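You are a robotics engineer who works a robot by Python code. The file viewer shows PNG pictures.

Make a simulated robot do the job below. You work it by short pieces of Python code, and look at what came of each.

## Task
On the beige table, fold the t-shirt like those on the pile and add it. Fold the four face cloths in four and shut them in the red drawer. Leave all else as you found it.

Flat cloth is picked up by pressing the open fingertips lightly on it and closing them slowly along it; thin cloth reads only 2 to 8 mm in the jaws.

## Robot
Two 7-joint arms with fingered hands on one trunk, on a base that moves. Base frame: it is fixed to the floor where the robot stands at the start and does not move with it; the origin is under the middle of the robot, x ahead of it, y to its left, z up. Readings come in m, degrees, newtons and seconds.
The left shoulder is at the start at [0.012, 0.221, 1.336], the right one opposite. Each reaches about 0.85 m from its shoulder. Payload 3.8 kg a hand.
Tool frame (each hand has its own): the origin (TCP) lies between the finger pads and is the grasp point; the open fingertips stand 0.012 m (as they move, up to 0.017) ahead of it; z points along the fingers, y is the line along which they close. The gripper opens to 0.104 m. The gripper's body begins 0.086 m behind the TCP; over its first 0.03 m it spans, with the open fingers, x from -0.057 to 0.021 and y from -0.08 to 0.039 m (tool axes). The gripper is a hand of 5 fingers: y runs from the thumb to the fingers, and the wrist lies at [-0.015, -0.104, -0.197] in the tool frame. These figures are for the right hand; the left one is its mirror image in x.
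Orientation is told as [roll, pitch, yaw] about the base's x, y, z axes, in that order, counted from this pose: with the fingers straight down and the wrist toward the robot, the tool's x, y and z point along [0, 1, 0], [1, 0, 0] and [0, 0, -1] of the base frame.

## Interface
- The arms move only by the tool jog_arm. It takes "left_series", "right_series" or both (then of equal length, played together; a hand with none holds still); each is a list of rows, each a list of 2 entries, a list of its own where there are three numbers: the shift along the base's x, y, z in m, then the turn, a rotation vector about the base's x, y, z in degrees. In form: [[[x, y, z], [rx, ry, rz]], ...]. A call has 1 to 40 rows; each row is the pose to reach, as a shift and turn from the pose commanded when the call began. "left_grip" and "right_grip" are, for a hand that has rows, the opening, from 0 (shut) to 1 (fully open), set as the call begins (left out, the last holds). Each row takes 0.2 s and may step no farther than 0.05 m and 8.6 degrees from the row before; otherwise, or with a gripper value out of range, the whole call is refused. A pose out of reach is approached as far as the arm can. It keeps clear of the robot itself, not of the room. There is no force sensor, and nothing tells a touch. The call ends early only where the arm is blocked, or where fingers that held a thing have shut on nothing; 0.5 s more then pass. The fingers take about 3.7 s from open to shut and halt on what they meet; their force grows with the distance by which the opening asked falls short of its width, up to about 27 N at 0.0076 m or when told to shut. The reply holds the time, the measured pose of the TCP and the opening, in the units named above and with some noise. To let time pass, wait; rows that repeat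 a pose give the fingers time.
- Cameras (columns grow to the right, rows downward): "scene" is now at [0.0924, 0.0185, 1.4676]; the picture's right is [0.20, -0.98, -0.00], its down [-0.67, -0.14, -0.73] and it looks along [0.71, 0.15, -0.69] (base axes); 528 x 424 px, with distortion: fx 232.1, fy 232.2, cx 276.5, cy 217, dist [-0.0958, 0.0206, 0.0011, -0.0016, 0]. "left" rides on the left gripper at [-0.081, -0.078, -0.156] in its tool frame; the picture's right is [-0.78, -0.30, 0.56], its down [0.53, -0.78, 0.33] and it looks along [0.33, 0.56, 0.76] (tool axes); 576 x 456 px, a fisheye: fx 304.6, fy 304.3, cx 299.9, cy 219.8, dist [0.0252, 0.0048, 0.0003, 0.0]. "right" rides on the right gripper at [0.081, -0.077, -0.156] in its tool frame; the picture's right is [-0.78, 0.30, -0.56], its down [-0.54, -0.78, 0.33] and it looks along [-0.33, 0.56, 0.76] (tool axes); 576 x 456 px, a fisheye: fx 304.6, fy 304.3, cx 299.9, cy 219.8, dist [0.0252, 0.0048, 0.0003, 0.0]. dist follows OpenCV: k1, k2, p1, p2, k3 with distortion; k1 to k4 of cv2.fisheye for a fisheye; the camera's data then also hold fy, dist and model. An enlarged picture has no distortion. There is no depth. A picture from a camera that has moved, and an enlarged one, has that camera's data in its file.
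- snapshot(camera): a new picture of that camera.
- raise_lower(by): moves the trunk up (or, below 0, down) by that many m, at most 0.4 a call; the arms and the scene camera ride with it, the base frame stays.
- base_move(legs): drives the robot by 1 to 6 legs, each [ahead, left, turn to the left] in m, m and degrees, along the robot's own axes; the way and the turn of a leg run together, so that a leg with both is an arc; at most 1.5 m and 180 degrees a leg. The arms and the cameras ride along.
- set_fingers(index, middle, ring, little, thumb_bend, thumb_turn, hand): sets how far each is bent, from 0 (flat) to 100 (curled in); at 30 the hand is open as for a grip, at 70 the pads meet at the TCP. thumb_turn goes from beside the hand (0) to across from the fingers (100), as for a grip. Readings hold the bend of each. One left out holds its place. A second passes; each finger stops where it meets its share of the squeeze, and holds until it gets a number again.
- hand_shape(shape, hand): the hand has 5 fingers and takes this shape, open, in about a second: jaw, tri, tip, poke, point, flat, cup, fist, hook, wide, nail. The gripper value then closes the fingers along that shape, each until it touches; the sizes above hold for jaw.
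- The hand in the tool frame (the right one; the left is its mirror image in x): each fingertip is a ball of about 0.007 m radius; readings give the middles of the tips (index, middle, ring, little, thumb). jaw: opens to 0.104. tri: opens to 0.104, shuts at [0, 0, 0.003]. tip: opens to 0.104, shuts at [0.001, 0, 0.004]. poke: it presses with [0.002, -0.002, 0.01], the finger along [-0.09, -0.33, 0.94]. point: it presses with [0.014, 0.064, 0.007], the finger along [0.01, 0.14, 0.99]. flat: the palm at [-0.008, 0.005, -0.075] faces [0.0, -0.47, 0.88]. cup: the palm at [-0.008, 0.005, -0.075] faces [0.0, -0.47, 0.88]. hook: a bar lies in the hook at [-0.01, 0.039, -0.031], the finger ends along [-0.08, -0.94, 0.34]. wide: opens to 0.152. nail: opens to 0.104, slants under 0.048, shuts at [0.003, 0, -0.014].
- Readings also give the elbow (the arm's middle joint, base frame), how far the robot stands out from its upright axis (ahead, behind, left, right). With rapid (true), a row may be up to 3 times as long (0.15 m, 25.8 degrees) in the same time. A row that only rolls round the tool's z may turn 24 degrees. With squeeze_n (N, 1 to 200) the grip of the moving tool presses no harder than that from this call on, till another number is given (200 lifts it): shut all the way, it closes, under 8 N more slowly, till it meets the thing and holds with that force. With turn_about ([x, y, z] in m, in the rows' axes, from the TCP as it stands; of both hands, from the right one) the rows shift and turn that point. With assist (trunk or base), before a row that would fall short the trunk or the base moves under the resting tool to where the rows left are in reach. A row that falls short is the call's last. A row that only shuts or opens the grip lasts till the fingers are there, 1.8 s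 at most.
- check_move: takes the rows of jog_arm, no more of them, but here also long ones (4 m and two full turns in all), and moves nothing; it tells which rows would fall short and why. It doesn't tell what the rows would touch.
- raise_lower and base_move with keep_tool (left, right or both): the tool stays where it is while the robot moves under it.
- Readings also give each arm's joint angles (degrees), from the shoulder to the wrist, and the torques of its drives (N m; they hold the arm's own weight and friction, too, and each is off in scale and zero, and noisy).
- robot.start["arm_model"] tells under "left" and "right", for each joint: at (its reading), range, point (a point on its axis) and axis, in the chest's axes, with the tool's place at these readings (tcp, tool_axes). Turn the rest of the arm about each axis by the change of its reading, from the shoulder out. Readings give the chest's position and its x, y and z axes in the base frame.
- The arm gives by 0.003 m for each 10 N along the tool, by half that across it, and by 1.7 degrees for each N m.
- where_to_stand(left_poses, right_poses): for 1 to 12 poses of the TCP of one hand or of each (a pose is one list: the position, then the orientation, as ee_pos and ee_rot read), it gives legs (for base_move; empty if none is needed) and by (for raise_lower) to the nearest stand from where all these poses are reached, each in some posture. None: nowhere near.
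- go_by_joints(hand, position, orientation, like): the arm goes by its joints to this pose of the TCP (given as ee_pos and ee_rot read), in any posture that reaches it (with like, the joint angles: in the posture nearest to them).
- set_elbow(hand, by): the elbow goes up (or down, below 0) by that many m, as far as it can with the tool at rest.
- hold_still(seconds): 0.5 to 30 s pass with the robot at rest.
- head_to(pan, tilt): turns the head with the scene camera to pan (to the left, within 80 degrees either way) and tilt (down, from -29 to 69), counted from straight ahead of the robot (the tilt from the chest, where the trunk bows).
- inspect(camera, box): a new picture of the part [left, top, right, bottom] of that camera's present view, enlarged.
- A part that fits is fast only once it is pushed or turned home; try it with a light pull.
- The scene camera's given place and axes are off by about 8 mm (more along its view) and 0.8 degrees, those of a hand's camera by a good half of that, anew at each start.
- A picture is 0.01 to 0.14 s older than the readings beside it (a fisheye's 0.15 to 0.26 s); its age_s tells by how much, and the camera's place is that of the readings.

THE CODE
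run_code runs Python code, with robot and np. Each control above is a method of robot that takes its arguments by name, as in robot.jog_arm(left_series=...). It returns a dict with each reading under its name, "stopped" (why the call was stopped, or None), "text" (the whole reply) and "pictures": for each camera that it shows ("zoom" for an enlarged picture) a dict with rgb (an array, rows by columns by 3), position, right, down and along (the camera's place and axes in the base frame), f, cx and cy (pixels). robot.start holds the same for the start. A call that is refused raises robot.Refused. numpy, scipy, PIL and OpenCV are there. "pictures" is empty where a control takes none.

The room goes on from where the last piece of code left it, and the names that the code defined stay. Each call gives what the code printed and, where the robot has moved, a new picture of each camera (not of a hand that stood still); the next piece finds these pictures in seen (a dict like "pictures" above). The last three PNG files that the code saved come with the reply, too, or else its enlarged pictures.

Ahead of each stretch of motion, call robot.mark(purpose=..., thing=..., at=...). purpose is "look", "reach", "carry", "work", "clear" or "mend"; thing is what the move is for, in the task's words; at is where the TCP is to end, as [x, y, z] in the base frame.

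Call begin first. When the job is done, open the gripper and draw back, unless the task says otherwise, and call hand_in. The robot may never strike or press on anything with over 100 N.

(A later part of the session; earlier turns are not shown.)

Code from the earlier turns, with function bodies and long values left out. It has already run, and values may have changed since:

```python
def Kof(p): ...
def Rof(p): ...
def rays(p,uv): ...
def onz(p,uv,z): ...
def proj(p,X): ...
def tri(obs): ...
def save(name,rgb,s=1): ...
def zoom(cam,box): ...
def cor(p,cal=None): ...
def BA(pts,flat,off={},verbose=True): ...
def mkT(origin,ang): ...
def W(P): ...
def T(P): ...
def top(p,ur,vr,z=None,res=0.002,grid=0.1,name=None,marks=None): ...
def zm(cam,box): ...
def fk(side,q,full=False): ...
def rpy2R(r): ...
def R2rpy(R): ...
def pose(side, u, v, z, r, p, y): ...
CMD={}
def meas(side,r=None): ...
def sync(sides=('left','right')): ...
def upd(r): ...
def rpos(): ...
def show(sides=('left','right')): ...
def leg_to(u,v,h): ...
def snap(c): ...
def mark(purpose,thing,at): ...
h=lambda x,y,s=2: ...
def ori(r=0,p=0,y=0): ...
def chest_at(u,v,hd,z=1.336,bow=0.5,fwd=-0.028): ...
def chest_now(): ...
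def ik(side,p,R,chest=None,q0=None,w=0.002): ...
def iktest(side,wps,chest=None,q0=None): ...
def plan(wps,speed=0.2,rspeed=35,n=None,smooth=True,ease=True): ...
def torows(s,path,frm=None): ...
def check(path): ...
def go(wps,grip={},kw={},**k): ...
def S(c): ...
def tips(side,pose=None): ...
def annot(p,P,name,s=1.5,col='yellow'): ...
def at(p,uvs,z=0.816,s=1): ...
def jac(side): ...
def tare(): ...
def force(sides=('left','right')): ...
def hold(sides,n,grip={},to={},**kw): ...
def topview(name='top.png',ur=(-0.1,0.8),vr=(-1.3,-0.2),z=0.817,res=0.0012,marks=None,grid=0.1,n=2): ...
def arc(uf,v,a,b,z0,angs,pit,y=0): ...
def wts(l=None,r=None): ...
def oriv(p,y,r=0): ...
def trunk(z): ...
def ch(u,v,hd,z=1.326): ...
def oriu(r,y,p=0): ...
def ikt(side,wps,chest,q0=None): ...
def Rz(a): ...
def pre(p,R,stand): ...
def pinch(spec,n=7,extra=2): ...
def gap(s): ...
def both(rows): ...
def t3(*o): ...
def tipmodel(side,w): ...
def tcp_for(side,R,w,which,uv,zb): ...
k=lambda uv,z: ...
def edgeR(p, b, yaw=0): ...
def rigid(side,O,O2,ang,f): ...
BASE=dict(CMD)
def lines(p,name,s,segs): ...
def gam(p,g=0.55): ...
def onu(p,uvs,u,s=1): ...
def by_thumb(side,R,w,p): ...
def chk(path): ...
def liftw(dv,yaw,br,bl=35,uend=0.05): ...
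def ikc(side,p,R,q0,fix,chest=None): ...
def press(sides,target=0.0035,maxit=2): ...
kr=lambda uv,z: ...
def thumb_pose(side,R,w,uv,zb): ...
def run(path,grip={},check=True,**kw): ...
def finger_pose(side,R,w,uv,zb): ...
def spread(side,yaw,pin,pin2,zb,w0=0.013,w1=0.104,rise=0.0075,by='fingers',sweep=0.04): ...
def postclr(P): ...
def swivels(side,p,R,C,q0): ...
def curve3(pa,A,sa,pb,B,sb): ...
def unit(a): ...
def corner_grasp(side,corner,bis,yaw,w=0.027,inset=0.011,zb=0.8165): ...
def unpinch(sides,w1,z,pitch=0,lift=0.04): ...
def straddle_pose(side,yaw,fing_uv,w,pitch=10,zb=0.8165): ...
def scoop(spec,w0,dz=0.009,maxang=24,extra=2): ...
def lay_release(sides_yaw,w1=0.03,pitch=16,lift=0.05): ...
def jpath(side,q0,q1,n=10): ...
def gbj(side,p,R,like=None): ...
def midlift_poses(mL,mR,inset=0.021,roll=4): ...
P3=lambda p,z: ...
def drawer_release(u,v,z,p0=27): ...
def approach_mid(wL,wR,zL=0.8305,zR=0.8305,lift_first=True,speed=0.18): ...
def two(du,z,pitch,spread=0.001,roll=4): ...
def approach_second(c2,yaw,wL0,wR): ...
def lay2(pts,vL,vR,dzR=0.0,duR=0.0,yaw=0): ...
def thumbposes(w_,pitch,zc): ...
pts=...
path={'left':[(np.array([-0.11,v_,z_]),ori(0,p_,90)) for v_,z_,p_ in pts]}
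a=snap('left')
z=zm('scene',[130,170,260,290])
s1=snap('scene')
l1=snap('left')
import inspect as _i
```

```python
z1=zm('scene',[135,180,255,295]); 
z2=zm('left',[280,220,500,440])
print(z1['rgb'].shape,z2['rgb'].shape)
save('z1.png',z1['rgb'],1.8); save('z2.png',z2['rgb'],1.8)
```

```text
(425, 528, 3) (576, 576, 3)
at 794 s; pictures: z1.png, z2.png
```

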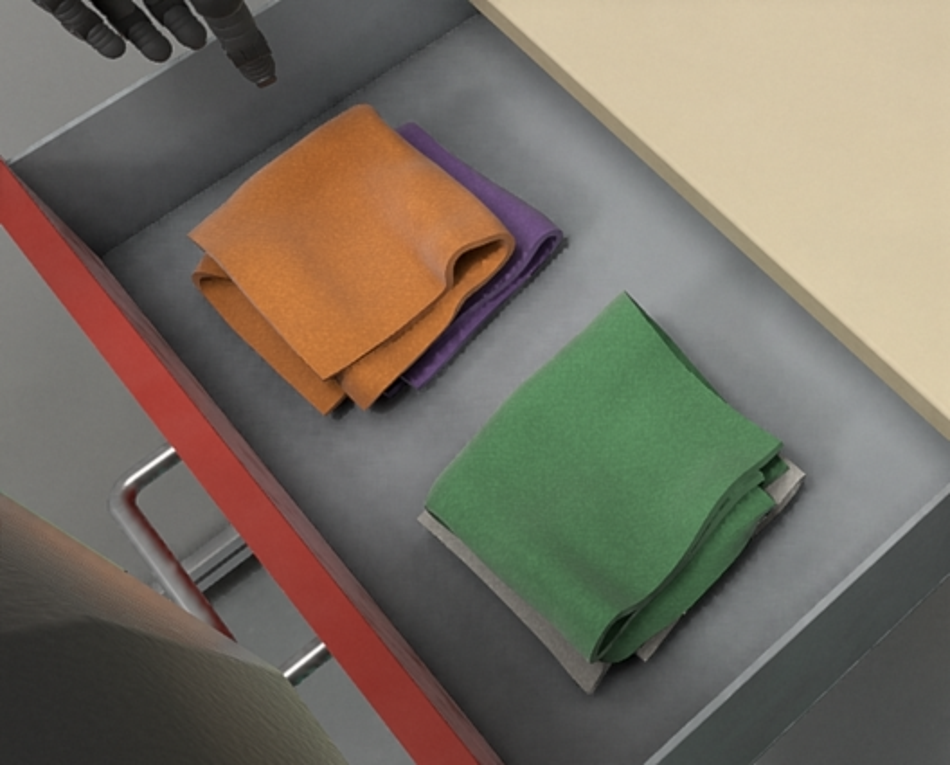

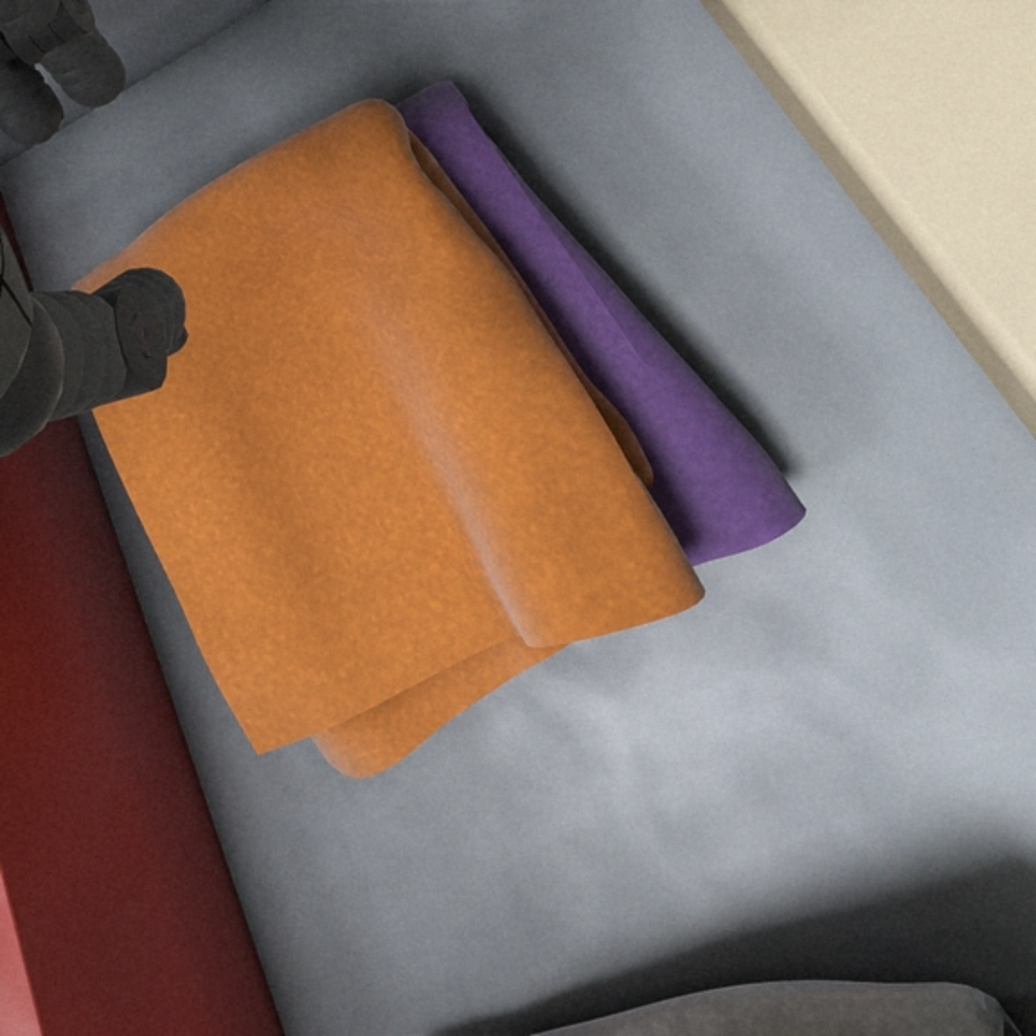

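```python
print('loop top',t3((z1,453,258,1.8),(z2,534,646,1.8)))
print('loop far',t3((z1,510,235,1.8),(z2,702,596,1.8)))
print('corner',t3((z1,323,379,1.8),(z2,258,754,1.8)))
print('purple',t3((z1,561,233,1.8),(z2,804,514,1.8)))
print('left fold',t3((z1,366,105,1.8),(z2,385,101,1.8)))
```

```text
loop top (array([-0.098 , -0.3169,  0.7482]), [0.0022, 0.0022])
loop far (array([-0.0652, -0.3193,  0.737 ]), [0.0003, 0.0003])
corner (array([-0.1806, -0.3214,  0.7357]), [0.0005, 0.0005])
purple (array([-0.0396, -0.3163,  0.7076]), [0.0003, 0.0003])
left fold (array([-0.0705, -0.1926,  0.7404]), [0.0004, 0.0004])
at 794 s; pictures: none, as the robot has not moved
```

```python
A=[(np.array([-0.23,-0.29,0.86]),ori(0,-6,55)),(np.array([-0.325,-0.36,0.815]),ori(0,-22,18)),(np.array([-0.335,-0.375,0.716]),ori(0,-30,4))]
B=[(np.array([-0.20,-0.375,0.716]),ori(0,-30,4)),(np.array([-0.055,-0.375,0.716]),ori(0,-30,4))]
try:
    print(ikt('left',A+B,chest_now()))
except Exception as e: print('ikt',e)
pa=plan({'left':A},speed=0.2,rspeed=38)
print(len(pa['left']))
print(chk(pa))
pab=plan({'left':A+B},speed=0.2,rspeed=38)
print(len(pab['left'])); print(chk(pab))
for p,R in pa['left']: print(np.round(p,3))
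# bar position check
print(at(z1,[(120,497),(178,450),(328,648)],0.727,1.8))
print(at(z1,[(0,160),(500,764)],0.783,1.8))
```

```text
l [-0.23 -0.29  0.86] err 0mm 0deg [  84  133 -134  124   -7  -28   98] elb [-0.53 -0.47  1.28] wr [-0.31 -0.38  1.05]
  l [-0.325 -0.36   0.815] err 35mm 5deg [  85  144 -144  104   16   33   37] elb [-0.56 -0.52  1.28] wr [-0.48 -0.37  1.  ]
  l [-0.335 -0.375  0.716] err 41mm 6deg [ 160  144 -144    5  -48   96   36] elb [-0.4  -0.48  1.06] wr [-0.54 -0.32  0.81]
  l [-0.2   -0.375  0.716] err 89mm 10deg [ 167  144 -144   15  -54   89   46] elb [-0.37 -0.47  1.05] wr [-0.45 -0.27  0.8 ]
  l [-0.055 -0.375  0.716] err 151mm 14deg [ 167  144 -144   46  -65   75   75] elb [-0.37 -0.47  1.05] wr [-0.31 -0.2   0.88]
[ 167.      144.     -144.       45.9179  -65.334    74.5592   74.9487]
14
['left hand would fall short: row 9, 10, 11, 12, 13, 14 (row 9: joint 7 at its end (1 is at the shoulder); short by 0.004 m and 1.0 degrees; another pos']
23
['left hand would fall short: row 11, 12, 13, 14, 15, 16, 17, 18, 19, 20 (row 11: joint 3, 7 at its end (1 is at the shoulder); short by 0.019 m and 7.0']
[-0.123 -0.219  0.853]
[-0.149 -0.236  0.857]
[-0.174 -0.252  0.859]
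[-0.197 -0.268  0.86 ]
[-0.219 -0.283  0.86 ]
[-0.24  -0.297  0.86 ]
[-0.262 -0.312  0.856]
[-0.283 -0.326  0.849]
[-0.302 -0.34   0.84 ]
[-0.316 -0.352  0.828]
[-0.325 -0.361  0.814]
[-0.331 -0.368  0.785]
[-0.334 -0.373  0.74 ]
[-0.335 -0.375  0.716]
[[-0.2828 -0.3005  0.727 ]
 [-0.2509 -0.2981  0.727 ]
 [-0.253  -0.4373  0.727 ]]
[[-0.2269 -0.1286  0.783 ]
 [-0.2246 -0.5593  0.783 ]]
at 794 s; pictures: scene
```

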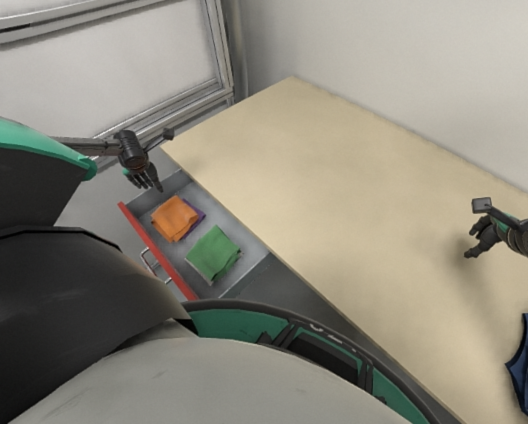

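```python
from scipy.spatial.transform import Rotation as _R
print(type(ori(0,0,0)))
def tiltv(Rm,deg):
    M=_R.from_rotvec([0,np.radians(deg),0])
    return M.as_matrix()@Rm if isinstance(Rm,np.ndarray) else M*Rm
print(np.round(ori(0,-30,0) if isinstance(ori(0,0,0),np.ndarray) else ori(0,-30,0).as_matrix(),2))
t_=tiltv(ori(0,0,0),-30); print(np.round(t_ if isinstance(t_,np.ndarray) else t_.as_matrix(),2))
for yaw in (90,70,50,35):
  for tl in (-10,-20):
    Rg=tiltv(ori(0,0,yaw),tl)
    Rm=tiltv(ori(0,3,(90+yaw)/2),tl/2)
    A=[(np.array([-0.23,-0.29,0.86]),Rm),(np.array([-0.325,-0.355,0.815]),Rg),(np.array([-0.335,-0.365,0.716]),Rg)]
    B=[(np.array([-0.20,-0.365,0.716]),Rg),(np.array([-0.055,-0.365,0.716]),Rg)]
    pab=plan({'left':A+B},speed=0.2,rspeed=38)
    print(yaw,tl,chk(pab))
```

```text
<class 'numpy.ndarray'>
[[ 0.    0.87  0.5 ]
 [ 1.    0.    0.  ]
 [ 0.    0.5  -0.87]]
[[ 0.    0.87  0.5 ]
 [ 1.    0.    0.  ]
 [ 0.    0.5  -0.87]]
90 -10 ['left hand would fall short: row 9, 10, 11, 12, 13, 14, 15 (row 9: joint 3, 7 at its end (1 is at the shoulder); short by 0.018 m and 0.0 degrees; anot']
90 -20 ['left hand would fall short: row 8, 9, 10, 11, 12, 13, 14, 15, 16, 17, 18, 19 (row 8: joint 3, 7 at its end (1 is at the shoulder); short by 0.015 m an']
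70 -10 ['left hand would fall short: row 9, 10, 11, 12, 13, 14 (row 9: joint 3, 7 at its end (1 is at the shoulder); short by 0.027 m and 0.0 degrees; another ']
70 -20 ['left hand would fall short: row 8, 9, 10, 11, 12, 13, 14, 15, 16, 17, 18, 19 (row 8: joint 2, 3 at its end (1 is at the shoulder); short by 0.028 m an']
50 -10 ['left hand would fall short: row 8, 9, 10, 11, 12, 13, 14, 15, 16, 17, 18, 19 (row 8: joint 2, 3 at its end (1 is at the shoulder); short by 0.01 m and']
50 -20 ['left hand would fall short: row 7, 8, 9, 10, 11, 12, 13, 14, 15, 16, 17, 18, 19 (row 7: joint 2, 3, 7 at its end (1 is at the shoulder); short by 0.00']
35 -10 ['left hand would fall short: row 9, 10, 11, 12, 13, 14 (row 9: joint 7 at its end (1 is at the shoulder); short by 0.021 m and 6.0 degrees; another pos']
35 -20 ['left hand would fall short: row 8, 9, 10, 11, 12, 13, 14, 15, 16, 17, 18, 19, 20 (row 8: joint 7 at its end (1 is at the shoulder); short by 0.031 m a']
at 794 s; pictures: scene
```

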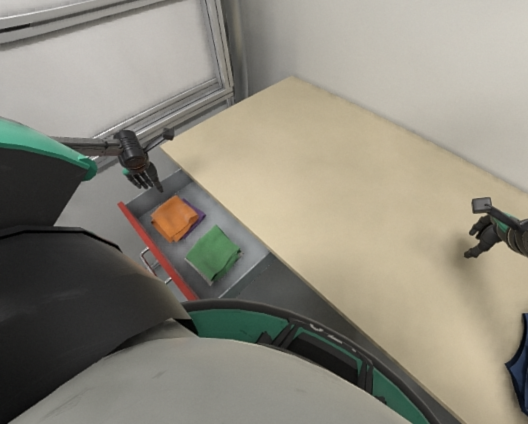

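```python
import types
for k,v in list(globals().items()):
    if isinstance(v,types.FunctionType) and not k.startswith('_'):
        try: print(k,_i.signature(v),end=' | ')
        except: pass
print()
print('start in table', T(np.zeros(3)), BASE)
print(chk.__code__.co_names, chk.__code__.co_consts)
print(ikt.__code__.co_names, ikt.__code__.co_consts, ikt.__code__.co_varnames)
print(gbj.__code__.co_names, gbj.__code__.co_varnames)
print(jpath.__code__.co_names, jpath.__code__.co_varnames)
```

```text
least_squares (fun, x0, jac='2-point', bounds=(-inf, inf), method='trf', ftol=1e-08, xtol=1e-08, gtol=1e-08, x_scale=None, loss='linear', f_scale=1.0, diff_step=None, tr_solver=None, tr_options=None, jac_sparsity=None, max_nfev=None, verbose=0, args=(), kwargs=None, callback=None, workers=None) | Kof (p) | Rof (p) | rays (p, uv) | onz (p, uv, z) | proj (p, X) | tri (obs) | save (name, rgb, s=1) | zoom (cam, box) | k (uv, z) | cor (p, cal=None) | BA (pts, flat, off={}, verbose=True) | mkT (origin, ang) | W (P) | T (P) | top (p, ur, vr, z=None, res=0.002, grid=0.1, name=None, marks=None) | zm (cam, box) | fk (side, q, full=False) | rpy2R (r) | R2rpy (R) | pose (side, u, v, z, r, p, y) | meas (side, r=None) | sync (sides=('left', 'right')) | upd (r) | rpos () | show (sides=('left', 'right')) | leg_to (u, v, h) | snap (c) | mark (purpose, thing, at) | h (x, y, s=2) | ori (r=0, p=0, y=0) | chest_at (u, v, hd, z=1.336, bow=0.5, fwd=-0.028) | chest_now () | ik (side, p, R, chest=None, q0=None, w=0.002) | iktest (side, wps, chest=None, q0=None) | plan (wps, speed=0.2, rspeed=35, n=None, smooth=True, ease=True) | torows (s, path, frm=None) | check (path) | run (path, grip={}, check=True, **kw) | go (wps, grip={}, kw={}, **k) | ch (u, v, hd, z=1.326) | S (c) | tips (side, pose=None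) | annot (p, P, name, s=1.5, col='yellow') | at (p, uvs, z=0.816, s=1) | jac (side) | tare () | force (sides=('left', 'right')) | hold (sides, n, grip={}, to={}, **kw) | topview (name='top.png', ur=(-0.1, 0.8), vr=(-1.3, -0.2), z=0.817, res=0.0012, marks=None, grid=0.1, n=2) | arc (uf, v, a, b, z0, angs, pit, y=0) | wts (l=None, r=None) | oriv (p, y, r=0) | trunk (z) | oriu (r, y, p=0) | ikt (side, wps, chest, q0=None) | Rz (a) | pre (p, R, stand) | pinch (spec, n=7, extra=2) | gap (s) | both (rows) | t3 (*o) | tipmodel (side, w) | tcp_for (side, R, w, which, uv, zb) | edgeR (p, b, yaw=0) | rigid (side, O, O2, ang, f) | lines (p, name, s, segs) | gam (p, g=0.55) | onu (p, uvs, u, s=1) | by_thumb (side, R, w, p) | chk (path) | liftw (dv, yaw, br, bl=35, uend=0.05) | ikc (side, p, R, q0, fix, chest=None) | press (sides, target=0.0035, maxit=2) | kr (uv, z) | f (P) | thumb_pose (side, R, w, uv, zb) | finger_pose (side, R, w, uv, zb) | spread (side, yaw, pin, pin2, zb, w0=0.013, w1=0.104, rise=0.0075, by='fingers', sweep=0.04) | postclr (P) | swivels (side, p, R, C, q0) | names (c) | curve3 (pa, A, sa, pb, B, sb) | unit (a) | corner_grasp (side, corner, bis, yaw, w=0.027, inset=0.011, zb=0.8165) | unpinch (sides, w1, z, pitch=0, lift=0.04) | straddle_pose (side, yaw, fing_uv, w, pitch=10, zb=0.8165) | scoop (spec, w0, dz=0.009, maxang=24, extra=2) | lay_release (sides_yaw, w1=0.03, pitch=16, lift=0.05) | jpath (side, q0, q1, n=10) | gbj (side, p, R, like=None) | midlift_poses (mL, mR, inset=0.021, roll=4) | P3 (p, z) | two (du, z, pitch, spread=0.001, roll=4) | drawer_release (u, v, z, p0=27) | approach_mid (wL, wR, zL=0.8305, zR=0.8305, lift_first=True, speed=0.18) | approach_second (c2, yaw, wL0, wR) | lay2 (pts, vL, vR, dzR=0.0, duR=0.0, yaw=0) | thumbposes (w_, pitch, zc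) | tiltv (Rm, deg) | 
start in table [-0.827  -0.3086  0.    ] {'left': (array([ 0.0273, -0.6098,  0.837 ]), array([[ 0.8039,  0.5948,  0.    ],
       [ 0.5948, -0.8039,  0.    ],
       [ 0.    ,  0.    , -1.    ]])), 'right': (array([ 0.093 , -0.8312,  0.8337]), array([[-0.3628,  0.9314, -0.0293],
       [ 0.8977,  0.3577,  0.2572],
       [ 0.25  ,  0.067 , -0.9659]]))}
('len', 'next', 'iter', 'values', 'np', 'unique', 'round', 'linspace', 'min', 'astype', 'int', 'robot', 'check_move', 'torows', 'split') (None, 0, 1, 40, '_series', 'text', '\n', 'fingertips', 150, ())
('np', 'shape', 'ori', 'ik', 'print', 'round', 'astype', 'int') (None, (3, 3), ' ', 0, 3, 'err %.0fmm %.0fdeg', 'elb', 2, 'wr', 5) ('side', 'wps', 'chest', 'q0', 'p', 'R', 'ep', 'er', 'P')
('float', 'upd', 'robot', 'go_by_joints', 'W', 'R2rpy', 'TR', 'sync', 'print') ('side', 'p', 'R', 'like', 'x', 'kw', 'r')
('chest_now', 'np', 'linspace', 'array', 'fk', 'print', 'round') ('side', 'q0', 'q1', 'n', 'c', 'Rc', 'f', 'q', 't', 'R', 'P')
at 794 s; pictures: none, as the robot has not moved
```

```python
r_=check(plan({'left':[(np.array([-0.23,-0.29,0.86]),ori(0,-6,55)),(np.array([-0.325,-0.36,0.815]),ori(0,-22,18)),(np.array([-0.335,-0.375,0.716]),ori(0,-30,4))]}))
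print(r_ if not isinstance(r_,dict) else r_['text'])
C=chest_now()
for Rg,nm in ((ori(0,-25,10),'y10'),(ori(0,-20,30),'y30'),(tiltv(ori(0,0,60),-12),'y60'),(tiltv(ori(0,0,90),-10),'y90')):
    print(nm)
    for q0 in ([0,30,0,60,0,0,0],[-30,40,-20,80,20,-20,40],[20,50,-60,80,40,-20,60]):
        ikt('left',[(np.array([-0.335,-0.37,0.82]),Rg),(np.array([-0.335,-0.37,0.716]),Rg),(np.array([-0.2,-0.37,0.716]),Rg),(np.array([-0.055,-0.37,0.716]),Rg)],C,q0=np.array(q0,float))
```

```text
left hand would fall short: row 11, 12, 13, 14, 15 (row 11: joint 3, 7 at its end (1 is at the shoulder); short by 0.02 m and 7.0 degrees; another posture of the arm reaches the last pose; with assist the robot looks for a place from which the rows are in reach)
left fingertips at the last pose, as now bent (base frame): [[0.509, 0.11, 0.724], [0.502, 0.125, 0.724], [0.494, 0.14, 0.727], [0.483, 0.151, 0.739], [0.467, 0.098, 0.701]]
left hand would fall short: row 11, 12, 13, 14, 15 (row 11: joint 3, 7 at its end (1 is at the shoulder); short by 0.02 m and 7.0 degrees; another posture of the arm reaches the last pose; with assist the robot looks for a place from which the rows are in reach)
left fingertips at the last pose, as now bent (base frame): [[0.509, 0.11, 0.724], [0.502, 0.125, 0.724], [0.494, 0.14, 0.727], [0.483, 0.151, 0.739], [0.467, 0.098, 0.701]]
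y10
  l [-0.335 -0.37   0.82 ] err 0mm 0deg [-54  91 -59  94  86  87  -5] elb [-0.37 -0.36  1.25] wr [-0.51 -0.39  0.95]
  l [-0.335 -0.37   0.716] err 0mm 0deg [-39  69 -60  69  74  75   1] elb [-0.43 -0.41  1.17] wr [-0.51 -0.39  0.85]
  l [-0.2   -0.37   0.716] err 0mm 0deg [-29  74 -54  83  79  57  -7] elb [-0.4  -0.39  1.18] wr [-0.38 -0.39  0.85]
  l [-0.055 -0.37   0.716] err 0mm 0deg [-14  69 -49  85  83  36 -14] elb [-0.37 -0.39  1.15] wr [-0.23 -0.39  0.85]
  l [-0.335 -0.37   0.82 ] err 0mm 0deg [-63   6  51  94 -48  58  69] elb [-0.55 -0.66  1.14] wr [-0.51 -0.39  0.95]
  l [-0.335 -0.37   0.716] err 0mm 0deg [-48  10  46  69 -50  63  57] elb [-0.5  -0.63  1.08] wr [-0.51 -0.39  0.85]
  l [-0.2   -0.37   0.716] err 0mm 0deg [-42  11  36  83 -57  44  68] elb [-0.48 -0.62  1.06] wr [-0.38 -0.39  0.85]
  l [-0.055 -0.37   0.716] err 0mm 0deg [-30  18  22  85 -68  27  82] elb [-0.43 -0.58  1.03] wr [-0.23 -0.39  0.85]
  l [-0.335 -0.37   0.82 ] err 0mm 0deg [-15  91 -98  94  85  86  -5] elb [-0.38 -0.36  1.25] wr [-0.51 -0.39  0.95]
  l [-0.335 -0.37   0.716] err 0mm 0deg [-13  71 -96  69  87  83   0] elb [-0.39 -0.39  1.16] wr [-0.51 -0.39  0.85]
  l [-0.2   -0.37   0.716] err 0mm 0deg [ -1  77 -89  83  88  64  -7] elb [-0.37 -0.38  1.18] wr [-0.38 -0.39  0.85]
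  l [-0.055 -0.37   0.716] err 0mm 0deg [ 12  72 -82  85  93  44 -15] elb [-0.34 -0.37  1.16] wr [-0.23 -0.39  0.85]
y30
  l [-0.335 -0.37   0.82 ] err 0mm 0deg [-63  -7  51 107 -61  40  86] elb [-0.53 -0.72  1.13] wr [-0.49 -0.44  0.97]
  l [-0.335 -0.37   0.716] err 0mm 0deg [-48  -4  50  85 -60  44  71] elb [-0.49 -0.7   1.07] wr [-0.49 -0.44  0.87]
  l [-0.2   -0.37   0.716] err 0mm 0deg [-44   0  36  96 -73  24  87] elb [-0.48 -0.67  1.06] wr [-0.35 -0.44  0.87]
  l [-0.055 -0.37   0.716] err 0mm 0deg [ -22   -8   37   95 -119   27  116] elb [-0.37 -0.69  1.  ] wr [-0.21 -0.44  0.87]
  l [-0.335 -0.37   0.82 ] err 0mm 0deg [-63  -7  51 107 -61  40  86] elb [-0.53 -0.72  1.13] wr [-0.49 -0.44  0.97]
  l [-0.335 -0.37   0.716] err 0mm 0deg [-48  -4  50  85 -60  44  71] elb [-0.49 -0.7   1.07] wr [-0.49 -0.44  0.87]
  l [-0.2   -0.37   0.716] err 0mm 0deg [-44   0  36  96 -73  24  87] elb [-0.48 -0.67  1.06] wr [-0.35 -0.44  0.87]
  l [-0.055 -0.37   0.716] err 0mm 0deg [ -22   -8   37   95 -119   27  116] elb [-0.37 -0.69  1.  ] wr [-0.21 -0.44  0.87]
  l [-0.335 -0.37   0.82 ] err 5mm 1deg [  36   98 -144  109  -79  -78  169] elb [-0.4  -0.37  1.28] wr [-0.48 -0.45  0.97]
  l [-0.335 -0.37   0.716] err 5mm 2deg [-61  67 -31  87 -90 -63 169] elb [-0.46 -0.42  1.2 ] wr [-0.48 -0.45  0.87]
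  l [-0.2   -0.37   0.716] err 0mm 0deg [-50  68 -27  96 -79 -49 156] elb [-0.44 -0.4   1.18] wr [-0.35 -0.44  0.87]
  l [-0.055 -0.37   0.716] err 0mm 0deg [-26  61 -30  95 -59 -36 130] elb [-0.4  -0.41  1.13] wr [-0.21 -0.44  0.87]
y60
  l [-0.335 -0.37   0.82 ] err 0mm 0deg [-63 -11  51 119  73 -30 -26] elb [-0.53 -0.74  1.14] wr [-0.44 -0.45  1.  ]
  l [-0.335 -0.37   0.716] err 0mm 0deg [-51  -8  47  98  83 -26 -47] elb [-0.49 -0.72  1.08] wr [-0.44 -0.45  0.9 ]
  l [-0.2   -0.37   0.716] err 0mm 0deg [-29 -18  50 105  43 -34 -26] elb [-0.4  -0.74  1.02] wr [-0.3  -0.45  0.9 ]
  l [-0.055 -0.37   0.716] err 0mm 0deg [-11 -20  45 100  12 -35  -9] elb [-0.31 -0.73  1.  ] wr [-0.16 -0.45  0.9 ]
  l [-0.335 -0.37   0.82 ] err 0mm 0deg [-63 -11  51 119  73 -30 -26] elb [-0.53 -0.74  1.14] wr [-0.44 -0.45  1.  ]
  l [-0.335 -0.37   0.716] err 0mm 0deg [-51  -8  47  98  83 -26 -47] elb [-0.49 -0.72  1.08] wr [-0.44 -0.45  0.9 ]
  l [-0.2   -0.37   0.716] err 0mm 0deg [-29 -18  50 105  43 -34 -26] elb [-0.4  -0.74  1.02] wr [-0.3  -0.45  0.9 ]
  l [-0.055 -0.37   0.716] err 0mm 0deg [-11 -20  45 100  12 -35  -9] elb [-0.31 -0.73  1.  ] wr [-0.16 -0.45  0.9 ]
  l [-0.335 -0.37   0.82 ] err 12mm 3deg [  56  121 -144  123  -61  -44  169] elb [-0.48 -0.42  1.34] wr [-0.42 -0.45  1.01]
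  l [-0.335 -0.37   0.716] err 38mm 10deg [  49   91 -144  112  -41  -59  169] elb [-0.37 -0.36  1.25] wr [-0.38 -0.46  0.94]
  l [-0.2   -0.37   0.716] err 0mm 0deg [ 12  82 -95 105 -38 -56 169] elb [-0.36 -0.36  1.21] wr [-0.3  -0.45  0.9 ]
  l [-0.055 -0.37   0.716] err 0mm 0deg [ 26  73 -89 100 -17 -51 146] elb [-0.32 -0.37  1.17] wr [-0.16 -0.45  0.9 ]
y90
  l [-0.335 -0.37   0.82 ] err 0mm 0deg [-56 -18  49 128  24 -40  32] elb [-0.49 -0.77  1.11] wr [-0.38 -0.47  1.01]
  l [-0.335 -0.37   0.716] err 0mm 0deg [-46 -15  46 107  19 -27  29] elb [-0.47 -0.75  1.07] wr [-0.38 -0.47  0.91]
  l [-0.2   -0.37   0.716] err 0mm 0deg [-28 -20  43 110  -6 -38  38] elb [-0.38 -0.75  1.02] wr [-0.25 -0.47  0.91]
  l [-0.055 -0.37   0.716] err 0mm 0deg [ -9 -20  37 100 -29 -45  49] elb [-0.29 -0.73  1.  ] wr [-0.1  -0.47  0.91]
  l [-0.335 -0.37   0.82 ] err 0mm 0deg [-63 -12  44 128  19 -37  44] elb [-0.52 -0.75  1.13] wr [-0.38 -0.47  1.01]
  l [-0.335 -0.37   0.716] err 0mm 0deg [-51 -11  41 107  12 -26  42] elb [-0.49 -0.73  1.08] wr [-0.38 -0.47  0.91]
  l [-0.2   -0.37   0.716] err 0mm 0deg [-32 -16  38 110  -8 -39  46] elb [-0.41 -0.74  1.03] wr [-0.25 -0.47  0.91]
  l [-0.055 -0.37   0.716] err 0mm 0deg [-11 -17  34 100 -29 -47  53] elb [-0.31 -0.72  0.99] wr [-0.1  -0.47  0.91]
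  l [-0.335 -0.37   0.82 ] err 0mm 0deg [  59  118 -144  128  -30  -52  169] elb [-0.47 -0.42  1.32] wr [-0.38 -0.47  1.01]
  l [-0.335 -0.37   0.716] err 41mm 8deg [  59   98 -144  116  -14  -52  169] elb [-0.4  -0.37  1.27] wr [-0.34 -0.45  0.95]
  l [-0.2   -0.37   0.716] err 0mm 0deg [ 11  81 -86 110  -8 -62 169] elb [-0.35 -0.36  1.2 ] wr [-0.25 -0.47  0.91]
  l [-0.055 -0.37   0.716] err 0mm 0deg [ 25  68 -80 100   8 -66 149] elb [-0.3  -0.38  1.15] wr [-0.1  -0.47  0.91]
at 794 s; pictures: scene
```

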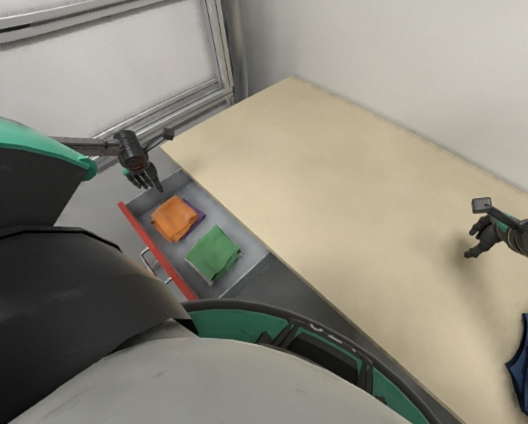

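```python
qn=np.array([75.3, 95.6, -112.5, 100.1, 45.5, -53.1, 105.0])
for Rg,nm,seeds in ((ori(0,-25,10),'y10',([-55,25,35,94,-35,60,55],[-45,50,0,94,10,60,30],[-15,91,-98,94,85,86,-5])),(tiltv(ori(0,0,90),-10),'y90',([-50,10,30,125,0,-35,60],[-40,40,0,125,-20,-45,110]))):
    for q0 in seeds:
        print(nm,q0)
        q1=ikt('left',[(np.array([-0.335,-0.37,0.85]),Rg)],C,q0=np.array(q0,float))
        jpath('left',qn,q1,n=8)
```

```text
y10 [-55, 25, 35, 94, -35, 60, 55]
  l [-0.335 -0.37   0.85 ] err 0mm 0deg [-63   2  56  99 -53  61  76] elb [-0.54 -0.68  1.14] wr [-0.51 -0.39  0.98]
[-0.11 -0.21  0.85] [-0.   -0.12 -0.99] wr [-0.12 -0.29  1.06] elb [-0.37 -0.36  1.27]
[ 0.053 -0.283  0.863] [ 0.18 -0.13 -0.98] wr [-0.05 -0.34  1.06] elb [-0.32 -0.35  1.24]
[ 0.163 -0.412  0.881] [ 0.35 -0.3  -0.89] wr [ 0.   -0.41  1.04] elb [-0.28 -0.36  1.19]
[ 0.213 -0.518  0.918] [ 0.49 -0.48 -0.73] wr [ 0.02 -0.45  1.02] elb [-0.28 -0.39  1.13]
[ 0.215 -0.551  0.953] [ 0.62 -0.57 -0.55] wr [ 0.01 -0.47  1.  ] elb [-0.3  -0.43  1.08]
[ 0.171 -0.515  0.952] [ 0.74 -0.5  -0.45] wr [-0.04 -0.44  0.96] elb [-0.36 -0.48  1.04]
[ 0.069 -0.446  0.91 ] [ 0.81 -0.33 -0.49] wr [-0.15 -0.4   0.92] elb [-0.43 -0.54  1.04]
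[-0.103 -0.388  0.857] [ 0.72 -0.11 -0.68] wr [-0.32 -0.38  0.92] elb [-0.49 -0.61  1.07]
[-0.335 -0.37   0.85 ] [ 0.42  0.07 -0.91] wr [-0.51 -0.39  0.98] elb [-0.54 -0.68  1.14]
y10 [-45, 50, 0, 94, 10, 60, 30]
  l [-0.335 -0.37   0.85 ] err 0mm 0deg [-63   2  56  99 -53  61  76] elb [-0.54 -0.68  1.14] wr [-0.51 -0.39  0.98]
[-0.11 -0.21  0.85] [-0.   -0.12 -0.99] wr [-0.12 -0.29  1.06] elb [-0.37 -0.36  1.27]
[ 0.053 -0.283  0.863] [ 0.18 -0.13 -0.98] wr [-0.05 -0.34  1.06] elb [-0.32 -0.35  1.24]
[ 0.163 -0.412  0.881] [ 0.35 -0.3  -0.89] wr [ 0.   -0.41  1.04] elb [-0.28 -0.36  1.19]
[ 0.213 -0.518  0.918] [ 0.49 -0.48 -0.73] wr [ 0.02 -0.45  1.02] elb [-0.28 -0.39  1.13]
[ 0.215 -0.551  0.953] [ 0.62 -0.57 -0.55] wr [ 0.01 -0.47  1.  ] elb [-0.3  -0.43  1.08]
[ 0.171 -0.515  0.952] [ 0.74 -0.5  -0.45] wr [-0.04 -0.44  0.96] elb [-0.36 -0.48  1.04]
[ 0.069 -0.446  0.91 ] [ 0.81 -0.33 -0.49] wr [-0.15 -0.4   0.92] elb [-0.43 -0.54  1.04]
[-0.103 -0.388  0.857] [ 0.72 -0.11 -0.68] wr [-0.32 -0.38  0.92] elb [-0.49 -0.61  1.07]
[-0.335 -0.37   0.85 ] [ 0.42  0.07 -0.91] wr [-0.51 -0.39  0.98] elb [-0.54 -0.68  1.14]
y10 [-15, 91, -98, 94, 85, 86, -5]
  l [-0.335 -0.37   0.85 ] err 0mm 0deg [-16  96 -99  99  84  88  -5] elb [-0.37 -0.36  1.28] wr [-0.51 -0.39  0.98]
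[-0.11 -0.21  0.85] [-0.   -0.12 -0.99] wr [-0.12 -0.29  1.06] elb [-0.37 -0.36  1.27]
[-0.129 -0.262  0.803] [-0.05 -0.27 -0.96] wr [-0.16 -0.3   1.02] elb [-0.37 -0.36  1.27]
[-0.155 -0.311  0.772] [-0.07 -0.38 -0.92] wr [-0.21 -0.31  0.99] elb [-0.37 -0.36  1.27]
[-0.183 -0.352  0.758] [-0.05 -0.43 -0.9 ] wr [-0.26 -0.32  0.97] elb [-0.37 -0.36  1.27]
[-0.212 -0.381  0.756] [ 0.01 -0.44 -0.9 ] wr [-0.31 -0.33  0.95] elb [-0.37 -0.36  1.27]
[-0.24  -0.397  0.765] [ 0.1  -0.4  -0.91] wr [-0.36 -0.35  0.95] elb [-0.37 -0.36  1.28]
[-0.27  -0.399  0.783] [ 0.21 -0.3  -0.93] wr [-0.41 -0.36  0.95] elb [-0.37 -0.36  1.28]
[-0.301 -0.389  0.811] [ 0.32 -0.14 -0.94] wr [-0.46 -0.37  0.96] elb [-0.37 -0.36  1.28]
[-0.335 -0.37   0.85 ] [ 0.42  0.07 -0.91] wr [-0.51 -0.39  0.98] elb [-0.37 -0.36  1.28]
y90 [-50, 10, 30, 125, 0, -35, 60]
  l [-0.335 -0.37   0.85 ] err 0mm 0deg [-63 -15  48 133  24 -41  39] elb [-0.52 -0.76  1.14] wr [-0.38 -0.47  1.04]
[-0.11 -0.21  0.85] [-0.   -0.12 -0.99] wr [-0.12 -0.29  1.06] elb [-0.37 -0.36  1.27]
[ 0.015 -0.331  0.837] [-0.02 -0.2  -0.98] wr [-0.04 -0.38  1.05] elb [-0.31 -0.35  1.24]
[ 0.091 -0.493  0.832] [-0.01 -0.36 -0.93] wr [ 0.01 -0.48  1.04] elb [-0.27 -0.37  1.18]
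[ 0.127 -0.63   0.861] [ 0.05 -0.56 -0.83] wr [ 0.02 -0.56  1.04] elb [-0.26 -0.4   1.11]
[ 0.145 -0.687  0.906] [ 0.19 -0.7  -0.68] wr [ 0.01 -0.58  1.05] elb [-0.29 -0.46  1.05]
[ 0.141 -0.648  0.923] [ 0.39 -0.71 -0.58] wr [-0.03 -0.56  1.04] elb [-0.35 -0.53  1.01]
[ 0.076 -0.546  0.888] [ 0.56 -0.55 -0.62] wr [-0.1  -0.52  1.02] elb [-0.42 -0.61  1.02]
[-0.089 -0.436  0.838] [ 0.52 -0.28 -0.81] wr [-0.23 -0.48  1.  ] elb [-0.48 -0.69  1.06]
[-0.335 -0.37   0.85 ] [ 0.17  0.   -0.98] wr [-0.38 -0.47  1.04] elb [-0.52 -0.76  1.14]
y90 [-40, 40, 0, 125, -20, -45, 110]
  l [-0.335 -0.37   0.85 ] err 0mm 0deg [-63 -15  48 133  24 -41  39] elb [-0.52 -0.76  1.14] wr [-0.38 -0.47  1.04]
[-0.11 -0.21  0.85] [-0.   -0.12 -0.99] wr [-0.12 -0.29  1.06] elb [-0.37 -0.36  1.27]
[ 0.015 -0.331  0.837] [-0.02 -0.2  -0.98] wr [-0.04 -0.38  1.05] elb [-0.31 -0.35  1.24]
[ 0.091 -0.493  0.832] [-0.01 -0.36 -0.93] wr [ 0.01 -0.48  1.04] elb [-0.27 -0.37  1.18]
[ 0.127 -0.63   0.861] [ 0.05 -0.56 -0.83] wr [ 0.02 -0.56  1.04] elb [-0.26 -0.4   1.11]
[ 0.145 -0.687  0.906] [ 0.19 -0.7  -0.68] wr [ 0.01 -0.58  1.05] elb [-0.29 -0.46  1.05]
[ 0.141 -0.648  0.923] [ 0.39 -0.71 -0.58] wr [-0.03 -0.56  1.04] elb [-0.35 -0.53  1.01]
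[ 0.076 -0.546  0.888] [ 0.56 -0.55 -0.62] wr [-0.1  -0.52  1.02] elb [-0.42 -0.61  1.02]
[-0.089 -0.436  0.838] [ 0.52 -0.28 -0.81] wr [-0.23 -0.48  1.  ] elb [-0.48 -0.69  1.06]
[-0.335 -0.37   0.85 ] [ 0.17  0.   -0.98] wr [-0.38 -0.47  1.04] elb [-0.52 -0.76  1.14]
at 794 s; pictures: none, as the robot has not moved
```

```python
mark('reach','red drawer',[-0.335,-0.372,0.716])
r=upd(robot.set_elbow(hand='left',by=-0.2)); 
show(['left'])
for Rg,Rm,nm in ((ori(0,-25,10),ori(0,-6,55),'y10'),(ori(0,-20,30),ori(0,-5,62),'y30'),(tiltv(ori(0,0,60),-15),tiltv(ori(0,3,75),-7),'y60'),(tiltv(ori(0,0,90),-12),tiltv(ori(0,3,90),-6),'y90')):
    A=[(np.array([-0.23,-0.29,0.86]),Rm),(np.array([-0.325,-0.358,0.815]),Rg),(np.array([-0.335,-0.372,0.716]),Rg)]
    B=[(np.array([-0.20,-0.372,0.716]),Rg),(np.array([-0.055,-0.372,0.716]),Rg)]
    print(nm,chk(plan({'left':A+B},speed=0.2,rspeed=38)))
```

```text
t 795.8 robot [-0.2489 -0.8604 15.1839] chest [-0.2678 -0.8642  1.2767] bow 1.9 out [0.55, 0.37, 0.66, 0.52]
left [-0.1095 -0.2097  0.8496] [ 0.3  6.9 90.1] w 0.0345 err [ 0.5  0.3 -0.4] q [114.8, 100.3, -146.5, 100.1, 42.8, -57.6, 99.4] elbow [-0.3876 -0.3674  1.2389]
y10 ['left hand would fall short: row 10, 11, 12, 13, 14, 15, 16, 17, 18 (row 10: joint 7 at its end (1 is at the shoulder); short by 0.008 m and 4.0 degree']
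y30 ['left hand would fall short: row 11 (row 11: joint 3, 7 at its end (1 is at the shoulder); short by 0.012 m and 0.0 degrees; another posture of the arm']
y60 ['left hand would fall short: row 8, 9, 10, 11, 12, 13, 14, 15, 16, 17, 18, 19 (row 8: joint 2, 3 at its end (1 is at the shoulder); short by 0.022 m an']
y90 ['left hand would fall short: row 9, 10, 11, 12, 13, 14, 15, 16 (row 9: joint 3, 7 at its end (1 is at the shoulder); short by 0.028 m and 0.0 degrees; ']
at 796 s; pictures: scene
```

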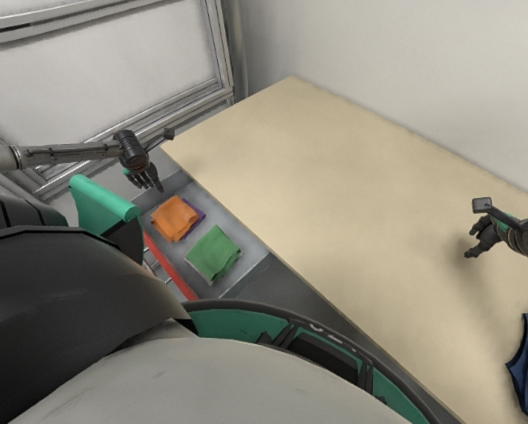

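```python
sp=robot.start['pictures']
print(sp.keys())
save('st.png',sp['scene']['rgb'],2)
rr=snap('right'); save('r1.png',rr['rgb'],1.5)
qn=np.array([114.8, 100.3, -146.5, 100.1, 42.8, -57.6, 99.4])
for st in ((-0.40,-0.83,27),(-0.44,-0.82,24)):
    Cc=chest_at(*st,z=1.277,bow=1.9,fwd=-0.02)
    dh=st[2]-15.18
    Rz_=_R.from_euler('z',dh,degrees=True).as_matrix()
    def ride(P): 
        d=np.array(P)-np.array([-0.2489,-0.8604,0]); return Rz_@d+np.array([st[0],st[1],0])
    p0=ride([-0.1095,-0.2097,0.8496]); print(st,'hand',p0.round(3),'relb',ride([-0.029,-1.254,1.099]).round(3))
    for Rg in (ori(0,-25,15),ori(0,-20,35)):
        R0_=ori(0,7,90+dh)
        from scipy.spatial.transform import Slerp
        sl=Slerp([0,1],_R.from_matrix([R0_,Rg]))
        p1=np.array([-0.335,-0.372,0.716])
        wp=[(p0+(p1-p0)*f,sl(f).as_matrix()) for f in (0.25,0.5,0.75,1)]+[(np.array([u,-0.372,0.716]),Rg) for u in (-0.2,-0.055)]
        ikt('left',wp,Cc,q0=qn); print()
```

```text
dict_keys(['scene', 'right', 'left'])
(-0.4, -0.83, 27) hand [-0.397 -0.165  0.85 ] relb [-0.104 -1.17   1.099]
  l [-0.381 -0.216  0.816] err 0mm 0deg [  98  101 -144  109   13  -42  113] elb [-0.65 -0.38  1.25] wr [-0.43 -0.32  1.01]
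  l [-0.366 -0.268  0.783] err 0mm 0deg [  80   92 -144  109  -31  -40  146] elb [-0.62 -0.36  1.25] wr [-0.47 -0.36  0.96]
  l [-0.35  -0.32   0.749] err 0mm 0deg [  65   79 -144  102  -60  -52  162] elb [-0.57 -0.35  1.22] wr [-0.5  -0.39  0.9 ]
  l [-0.335 -0.372  0.716] err 0mm 0deg [  54   66 -144   90  -76  -64  164] elb [-0.52 -0.35  1.18] wr [-0.51 -0.4   0.85]
  l [-0.2   -0.372  0.716] err 0mm 0deg [  61   56 -137   87  -63  -53  158] elb [-0.46 -0.35  1.16] wr [-0.38 -0.4   0.85]
  l [-0.055 -0.372  0.716] err 0mm 0deg [  63   39 -131   70  -51  -41  157] elb [-0.38 -0.38  1.14] wr [-0.23 -0.4   0.85]

  l [-0.381 -0.216  0.816] err 0mm 0deg [  98   99 -144  109   18  -47  115] elb [-0.64 -0.38  1.25] wr [-0.42 -0.32  1.01]
  l [-0.366 -0.268  0.783] err 0mm 0deg [  82   90 -144  111  -14  -47  139] elb [-0.6  -0.36  1.25] wr [-0.44 -0.38  0.97]
  l [-0.35  -0.32   0.749] err 0mm 0deg [  68   78 -144  108  -37  -57  153] elb [-0.55 -0.34  1.22] wr [-0.46 -0.42  0.92]
  l [-0.335 -0.372  0.716] err 0mm 0deg [  57   65 -144  100  -50  -68  155] elb [-0.51 -0.35  1.18] wr [-0.48 -0.45  0.87]
  l [-0.2   -0.372  0.716] err 0mm 0deg [  63   53 -137   95  -33  -61  146] elb [-0.44 -0.36  1.16] wr [-0.34 -0.45  0.87]
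  l [-0.055 -0.372  0.716] err 0mm 0deg [  65   36 -130   76  -17  -50  140] elb [-0.36 -0.39  1.15] wr [-0.2  -0.45  0.87]

(-0.44, -0.82, 24) hand [-0.402 -0.156  0.85 ] relb [-0.162 -1.175  1.099]
  l [-0.385 -0.21   0.816] err 0mm 0deg [  98  100 -144  109   14  -43  115] elb [-0.66 -0.36  1.25] wr [-0.44 -0.31  1.01]
  l [-0.369 -0.264  0.783] err 0mm 0deg [  80   91 -144  109  -27  -42  144] elb [-0.62 -0.34  1.25] wr [-0.47 -0.36  0.96]
  l [-0.352 -0.318  0.749] err 0mm 0deg [  66   78 -144  103  -54  -54  160] elb [-0.57 -0.33  1.22] wr [-0.5  -0.39  0.9 ]
  l [-0.335 -0.372  0.716] err 0mm 0deg [  55   65 -144   92  -70  -65  161] elb [-0.53 -0.34  1.17] wr [-0.51 -0.4   0.85]
  l [-0.2   -0.372  0.716] err 0mm 0deg [  62   54 -137   87  -57  -53  156] elb [-0.46 -0.34  1.16] wr [-0.38 -0.4   0.85]
  l [-0.055 -0.372  0.716] err 0mm 0deg [  63   37 -131   67  -46  -40  156] elb [-0.39 -0.38  1.14] wr [-0.23 -0.4   0.85]

  l [-0.385 -0.21   0.816] err 0mm 0deg [  98   98 -144  109   18  -48  116] elb [-0.65 -0.35  1.25] wr [-0.42 -0.31  1.01]
  l [-0.369 -0.264  0.783] err 0mm 0deg [  82   88 -144  111  -11  -49  139] elb [-0.61 -0.33  1.25] wr [-0.44 -0.37  0.97]
  l [-0.352 -0.318  0.749] err 0mm 0deg [  69   75 -144  109  -32  -60  152] elb [-0.56 -0.33  1.22] wr [-0.46 -0.42  0.92]
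  l [-0.335 -0.372  0.716] err 0mm 0deg [  58   62 -144  101  -44  -70  154] elb [-0.51 -0.34  1.17] wr [-0.48 -0.45  0.87]
  l [-0.2   -0.372  0.716] err 0mm 0deg [  64   50 -136   93  -28  -62  146] elb [-0.44 -0.35  1.16] wr [-0.34 -0.45  0.87]
  l [-0.055 -0.372  0.716] err 0mm 0deg [  65   33 -130   71  -12  -49  139] elb [-0.36 -0.39  1.14] wr [-0.2  -0.45  0.87]
at 796 s; pictures: st.png, r1.png
```

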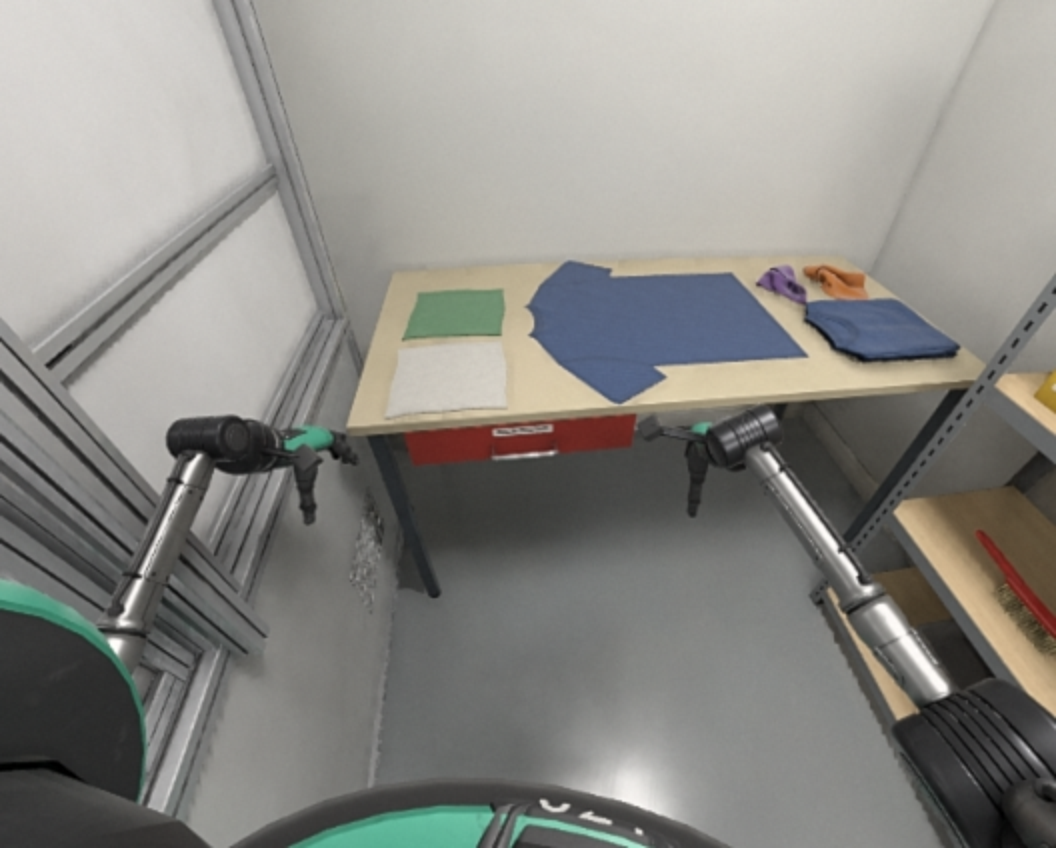

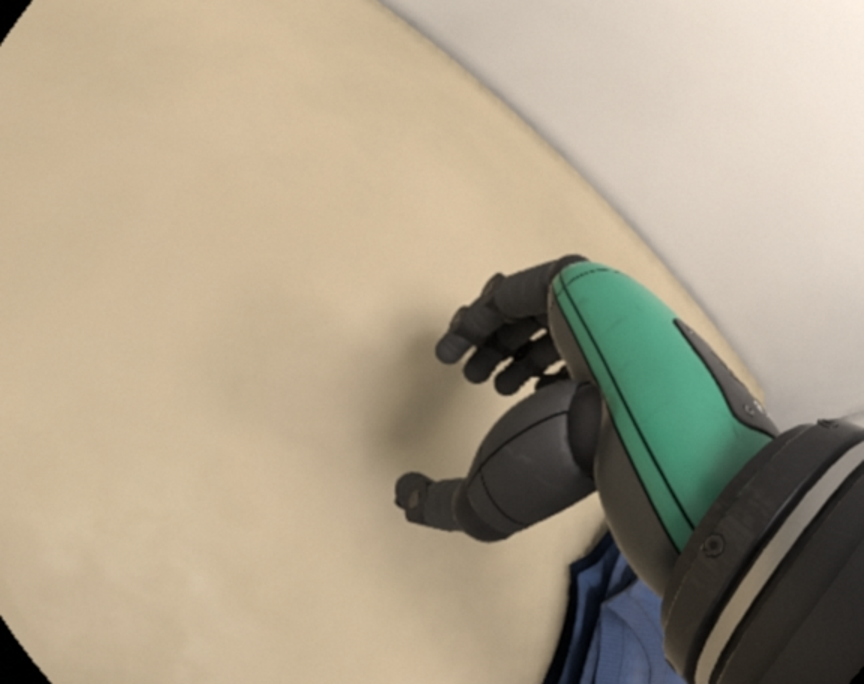

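```python
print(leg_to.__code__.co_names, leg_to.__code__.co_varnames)
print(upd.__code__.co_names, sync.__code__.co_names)
try:
    s0=cor(sp['scene'])
    print(t3((s0,268,640,2),(l1,160,320,1.5)), t3((s0,250,655,2),(l1,157,345,1.5)))
except Exception as e: print(e)
```

```text
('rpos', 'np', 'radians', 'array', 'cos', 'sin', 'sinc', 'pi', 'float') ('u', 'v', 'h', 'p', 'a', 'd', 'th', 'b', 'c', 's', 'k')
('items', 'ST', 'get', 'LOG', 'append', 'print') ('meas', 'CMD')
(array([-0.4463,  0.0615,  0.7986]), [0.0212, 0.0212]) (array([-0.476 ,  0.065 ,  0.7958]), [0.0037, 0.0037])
at 796 s; pictures: none, as the robot has not moved
```

```python
lg=leg_to(-0.44,-0.82,24); print(lg)
mark('reach','red drawer',[-0.40,-0.16,0.85])
r=upd(robot.base_move(legs=[lg] if np.ndim(lg)==1 else lg)); print(r['stopped'])
sync(); show(['left','right'])
p0,R0_=CMD['left']
for Rg,nm in ((ori(0,-25,15),'y15'),(ori(0,-22,25),'y25'),(ori(0,-20,35),'y35')):
    A=[(np.array([-0.338,-0.368,0.716]),Rg)]
    B=[(np.array([-0.20,-0.368,0.716]),Rg),(np.array([-0.055,-0.368,0.716]),Rg)]
    print(nm,chk(plan({'left':A},speed=0.2,rspeed=38)),chk(plan({'left':A+B},speed=0.2,rspeed=38)))
```

```text
[-0.16667299379999528, 0.10225406539312684, 8.816133607993152]
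None
t 797.8 robot [-0.4357 -0.8243 24.4839] chest [-0.451  -0.8306  1.2768] bow 2.0 out [0.56, 0.37, 0.66, 0.52]
left [-0.3994 -0.1593  0.8499] [ 0.3  6.8 99.2] w 0.0345 err [0. 0. 0.] q [114.6, 100.3, -146.3, 100.2, 42.7, -57.6, 99.5] elbow [-0.6515 -0.3585  1.2389]
right [ 0.122  -0.861   0.9288] [ 0.3  0.2 14.2] w 0.0517 err [0. 0. 0.] q [20.5, 50.9, -30.1, 112.4, 26.4, -72.7, 49.2] elbow [-0.1557 -1.1768  1.098 ]
y15 ['every row is in reach'] ['every row is in reach']
y25 ['every row is in reach'] ['every row is in reach']
y35 ['every row is in reach'] ['every row is in reach']
at 798 s; pictures: scene, right, left
```

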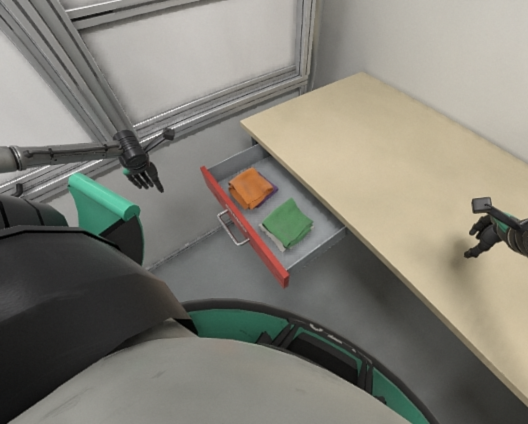

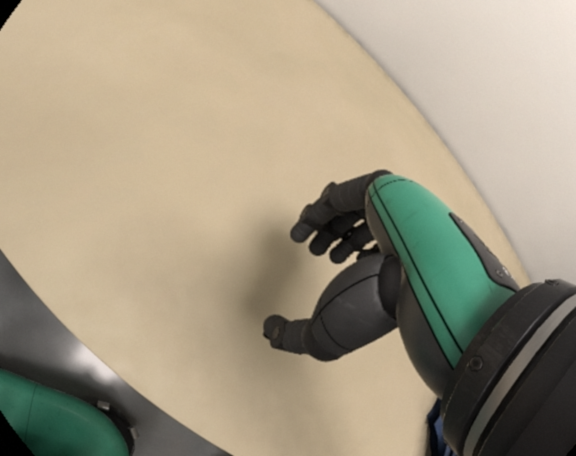

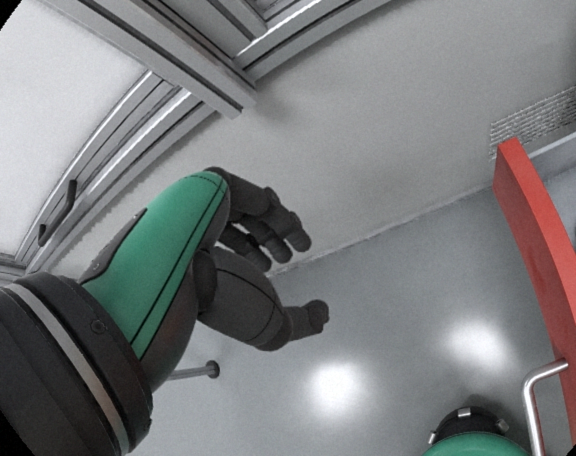

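```python
z1=zm('scene',[190,150,330,300]); l1=snap('left')
save('z1.png',z1['rgb'],1.8); save('l1.png',l1['rgb'],1.8)
```

```text
at 798 s; pictures: z1.png, l1.png
```

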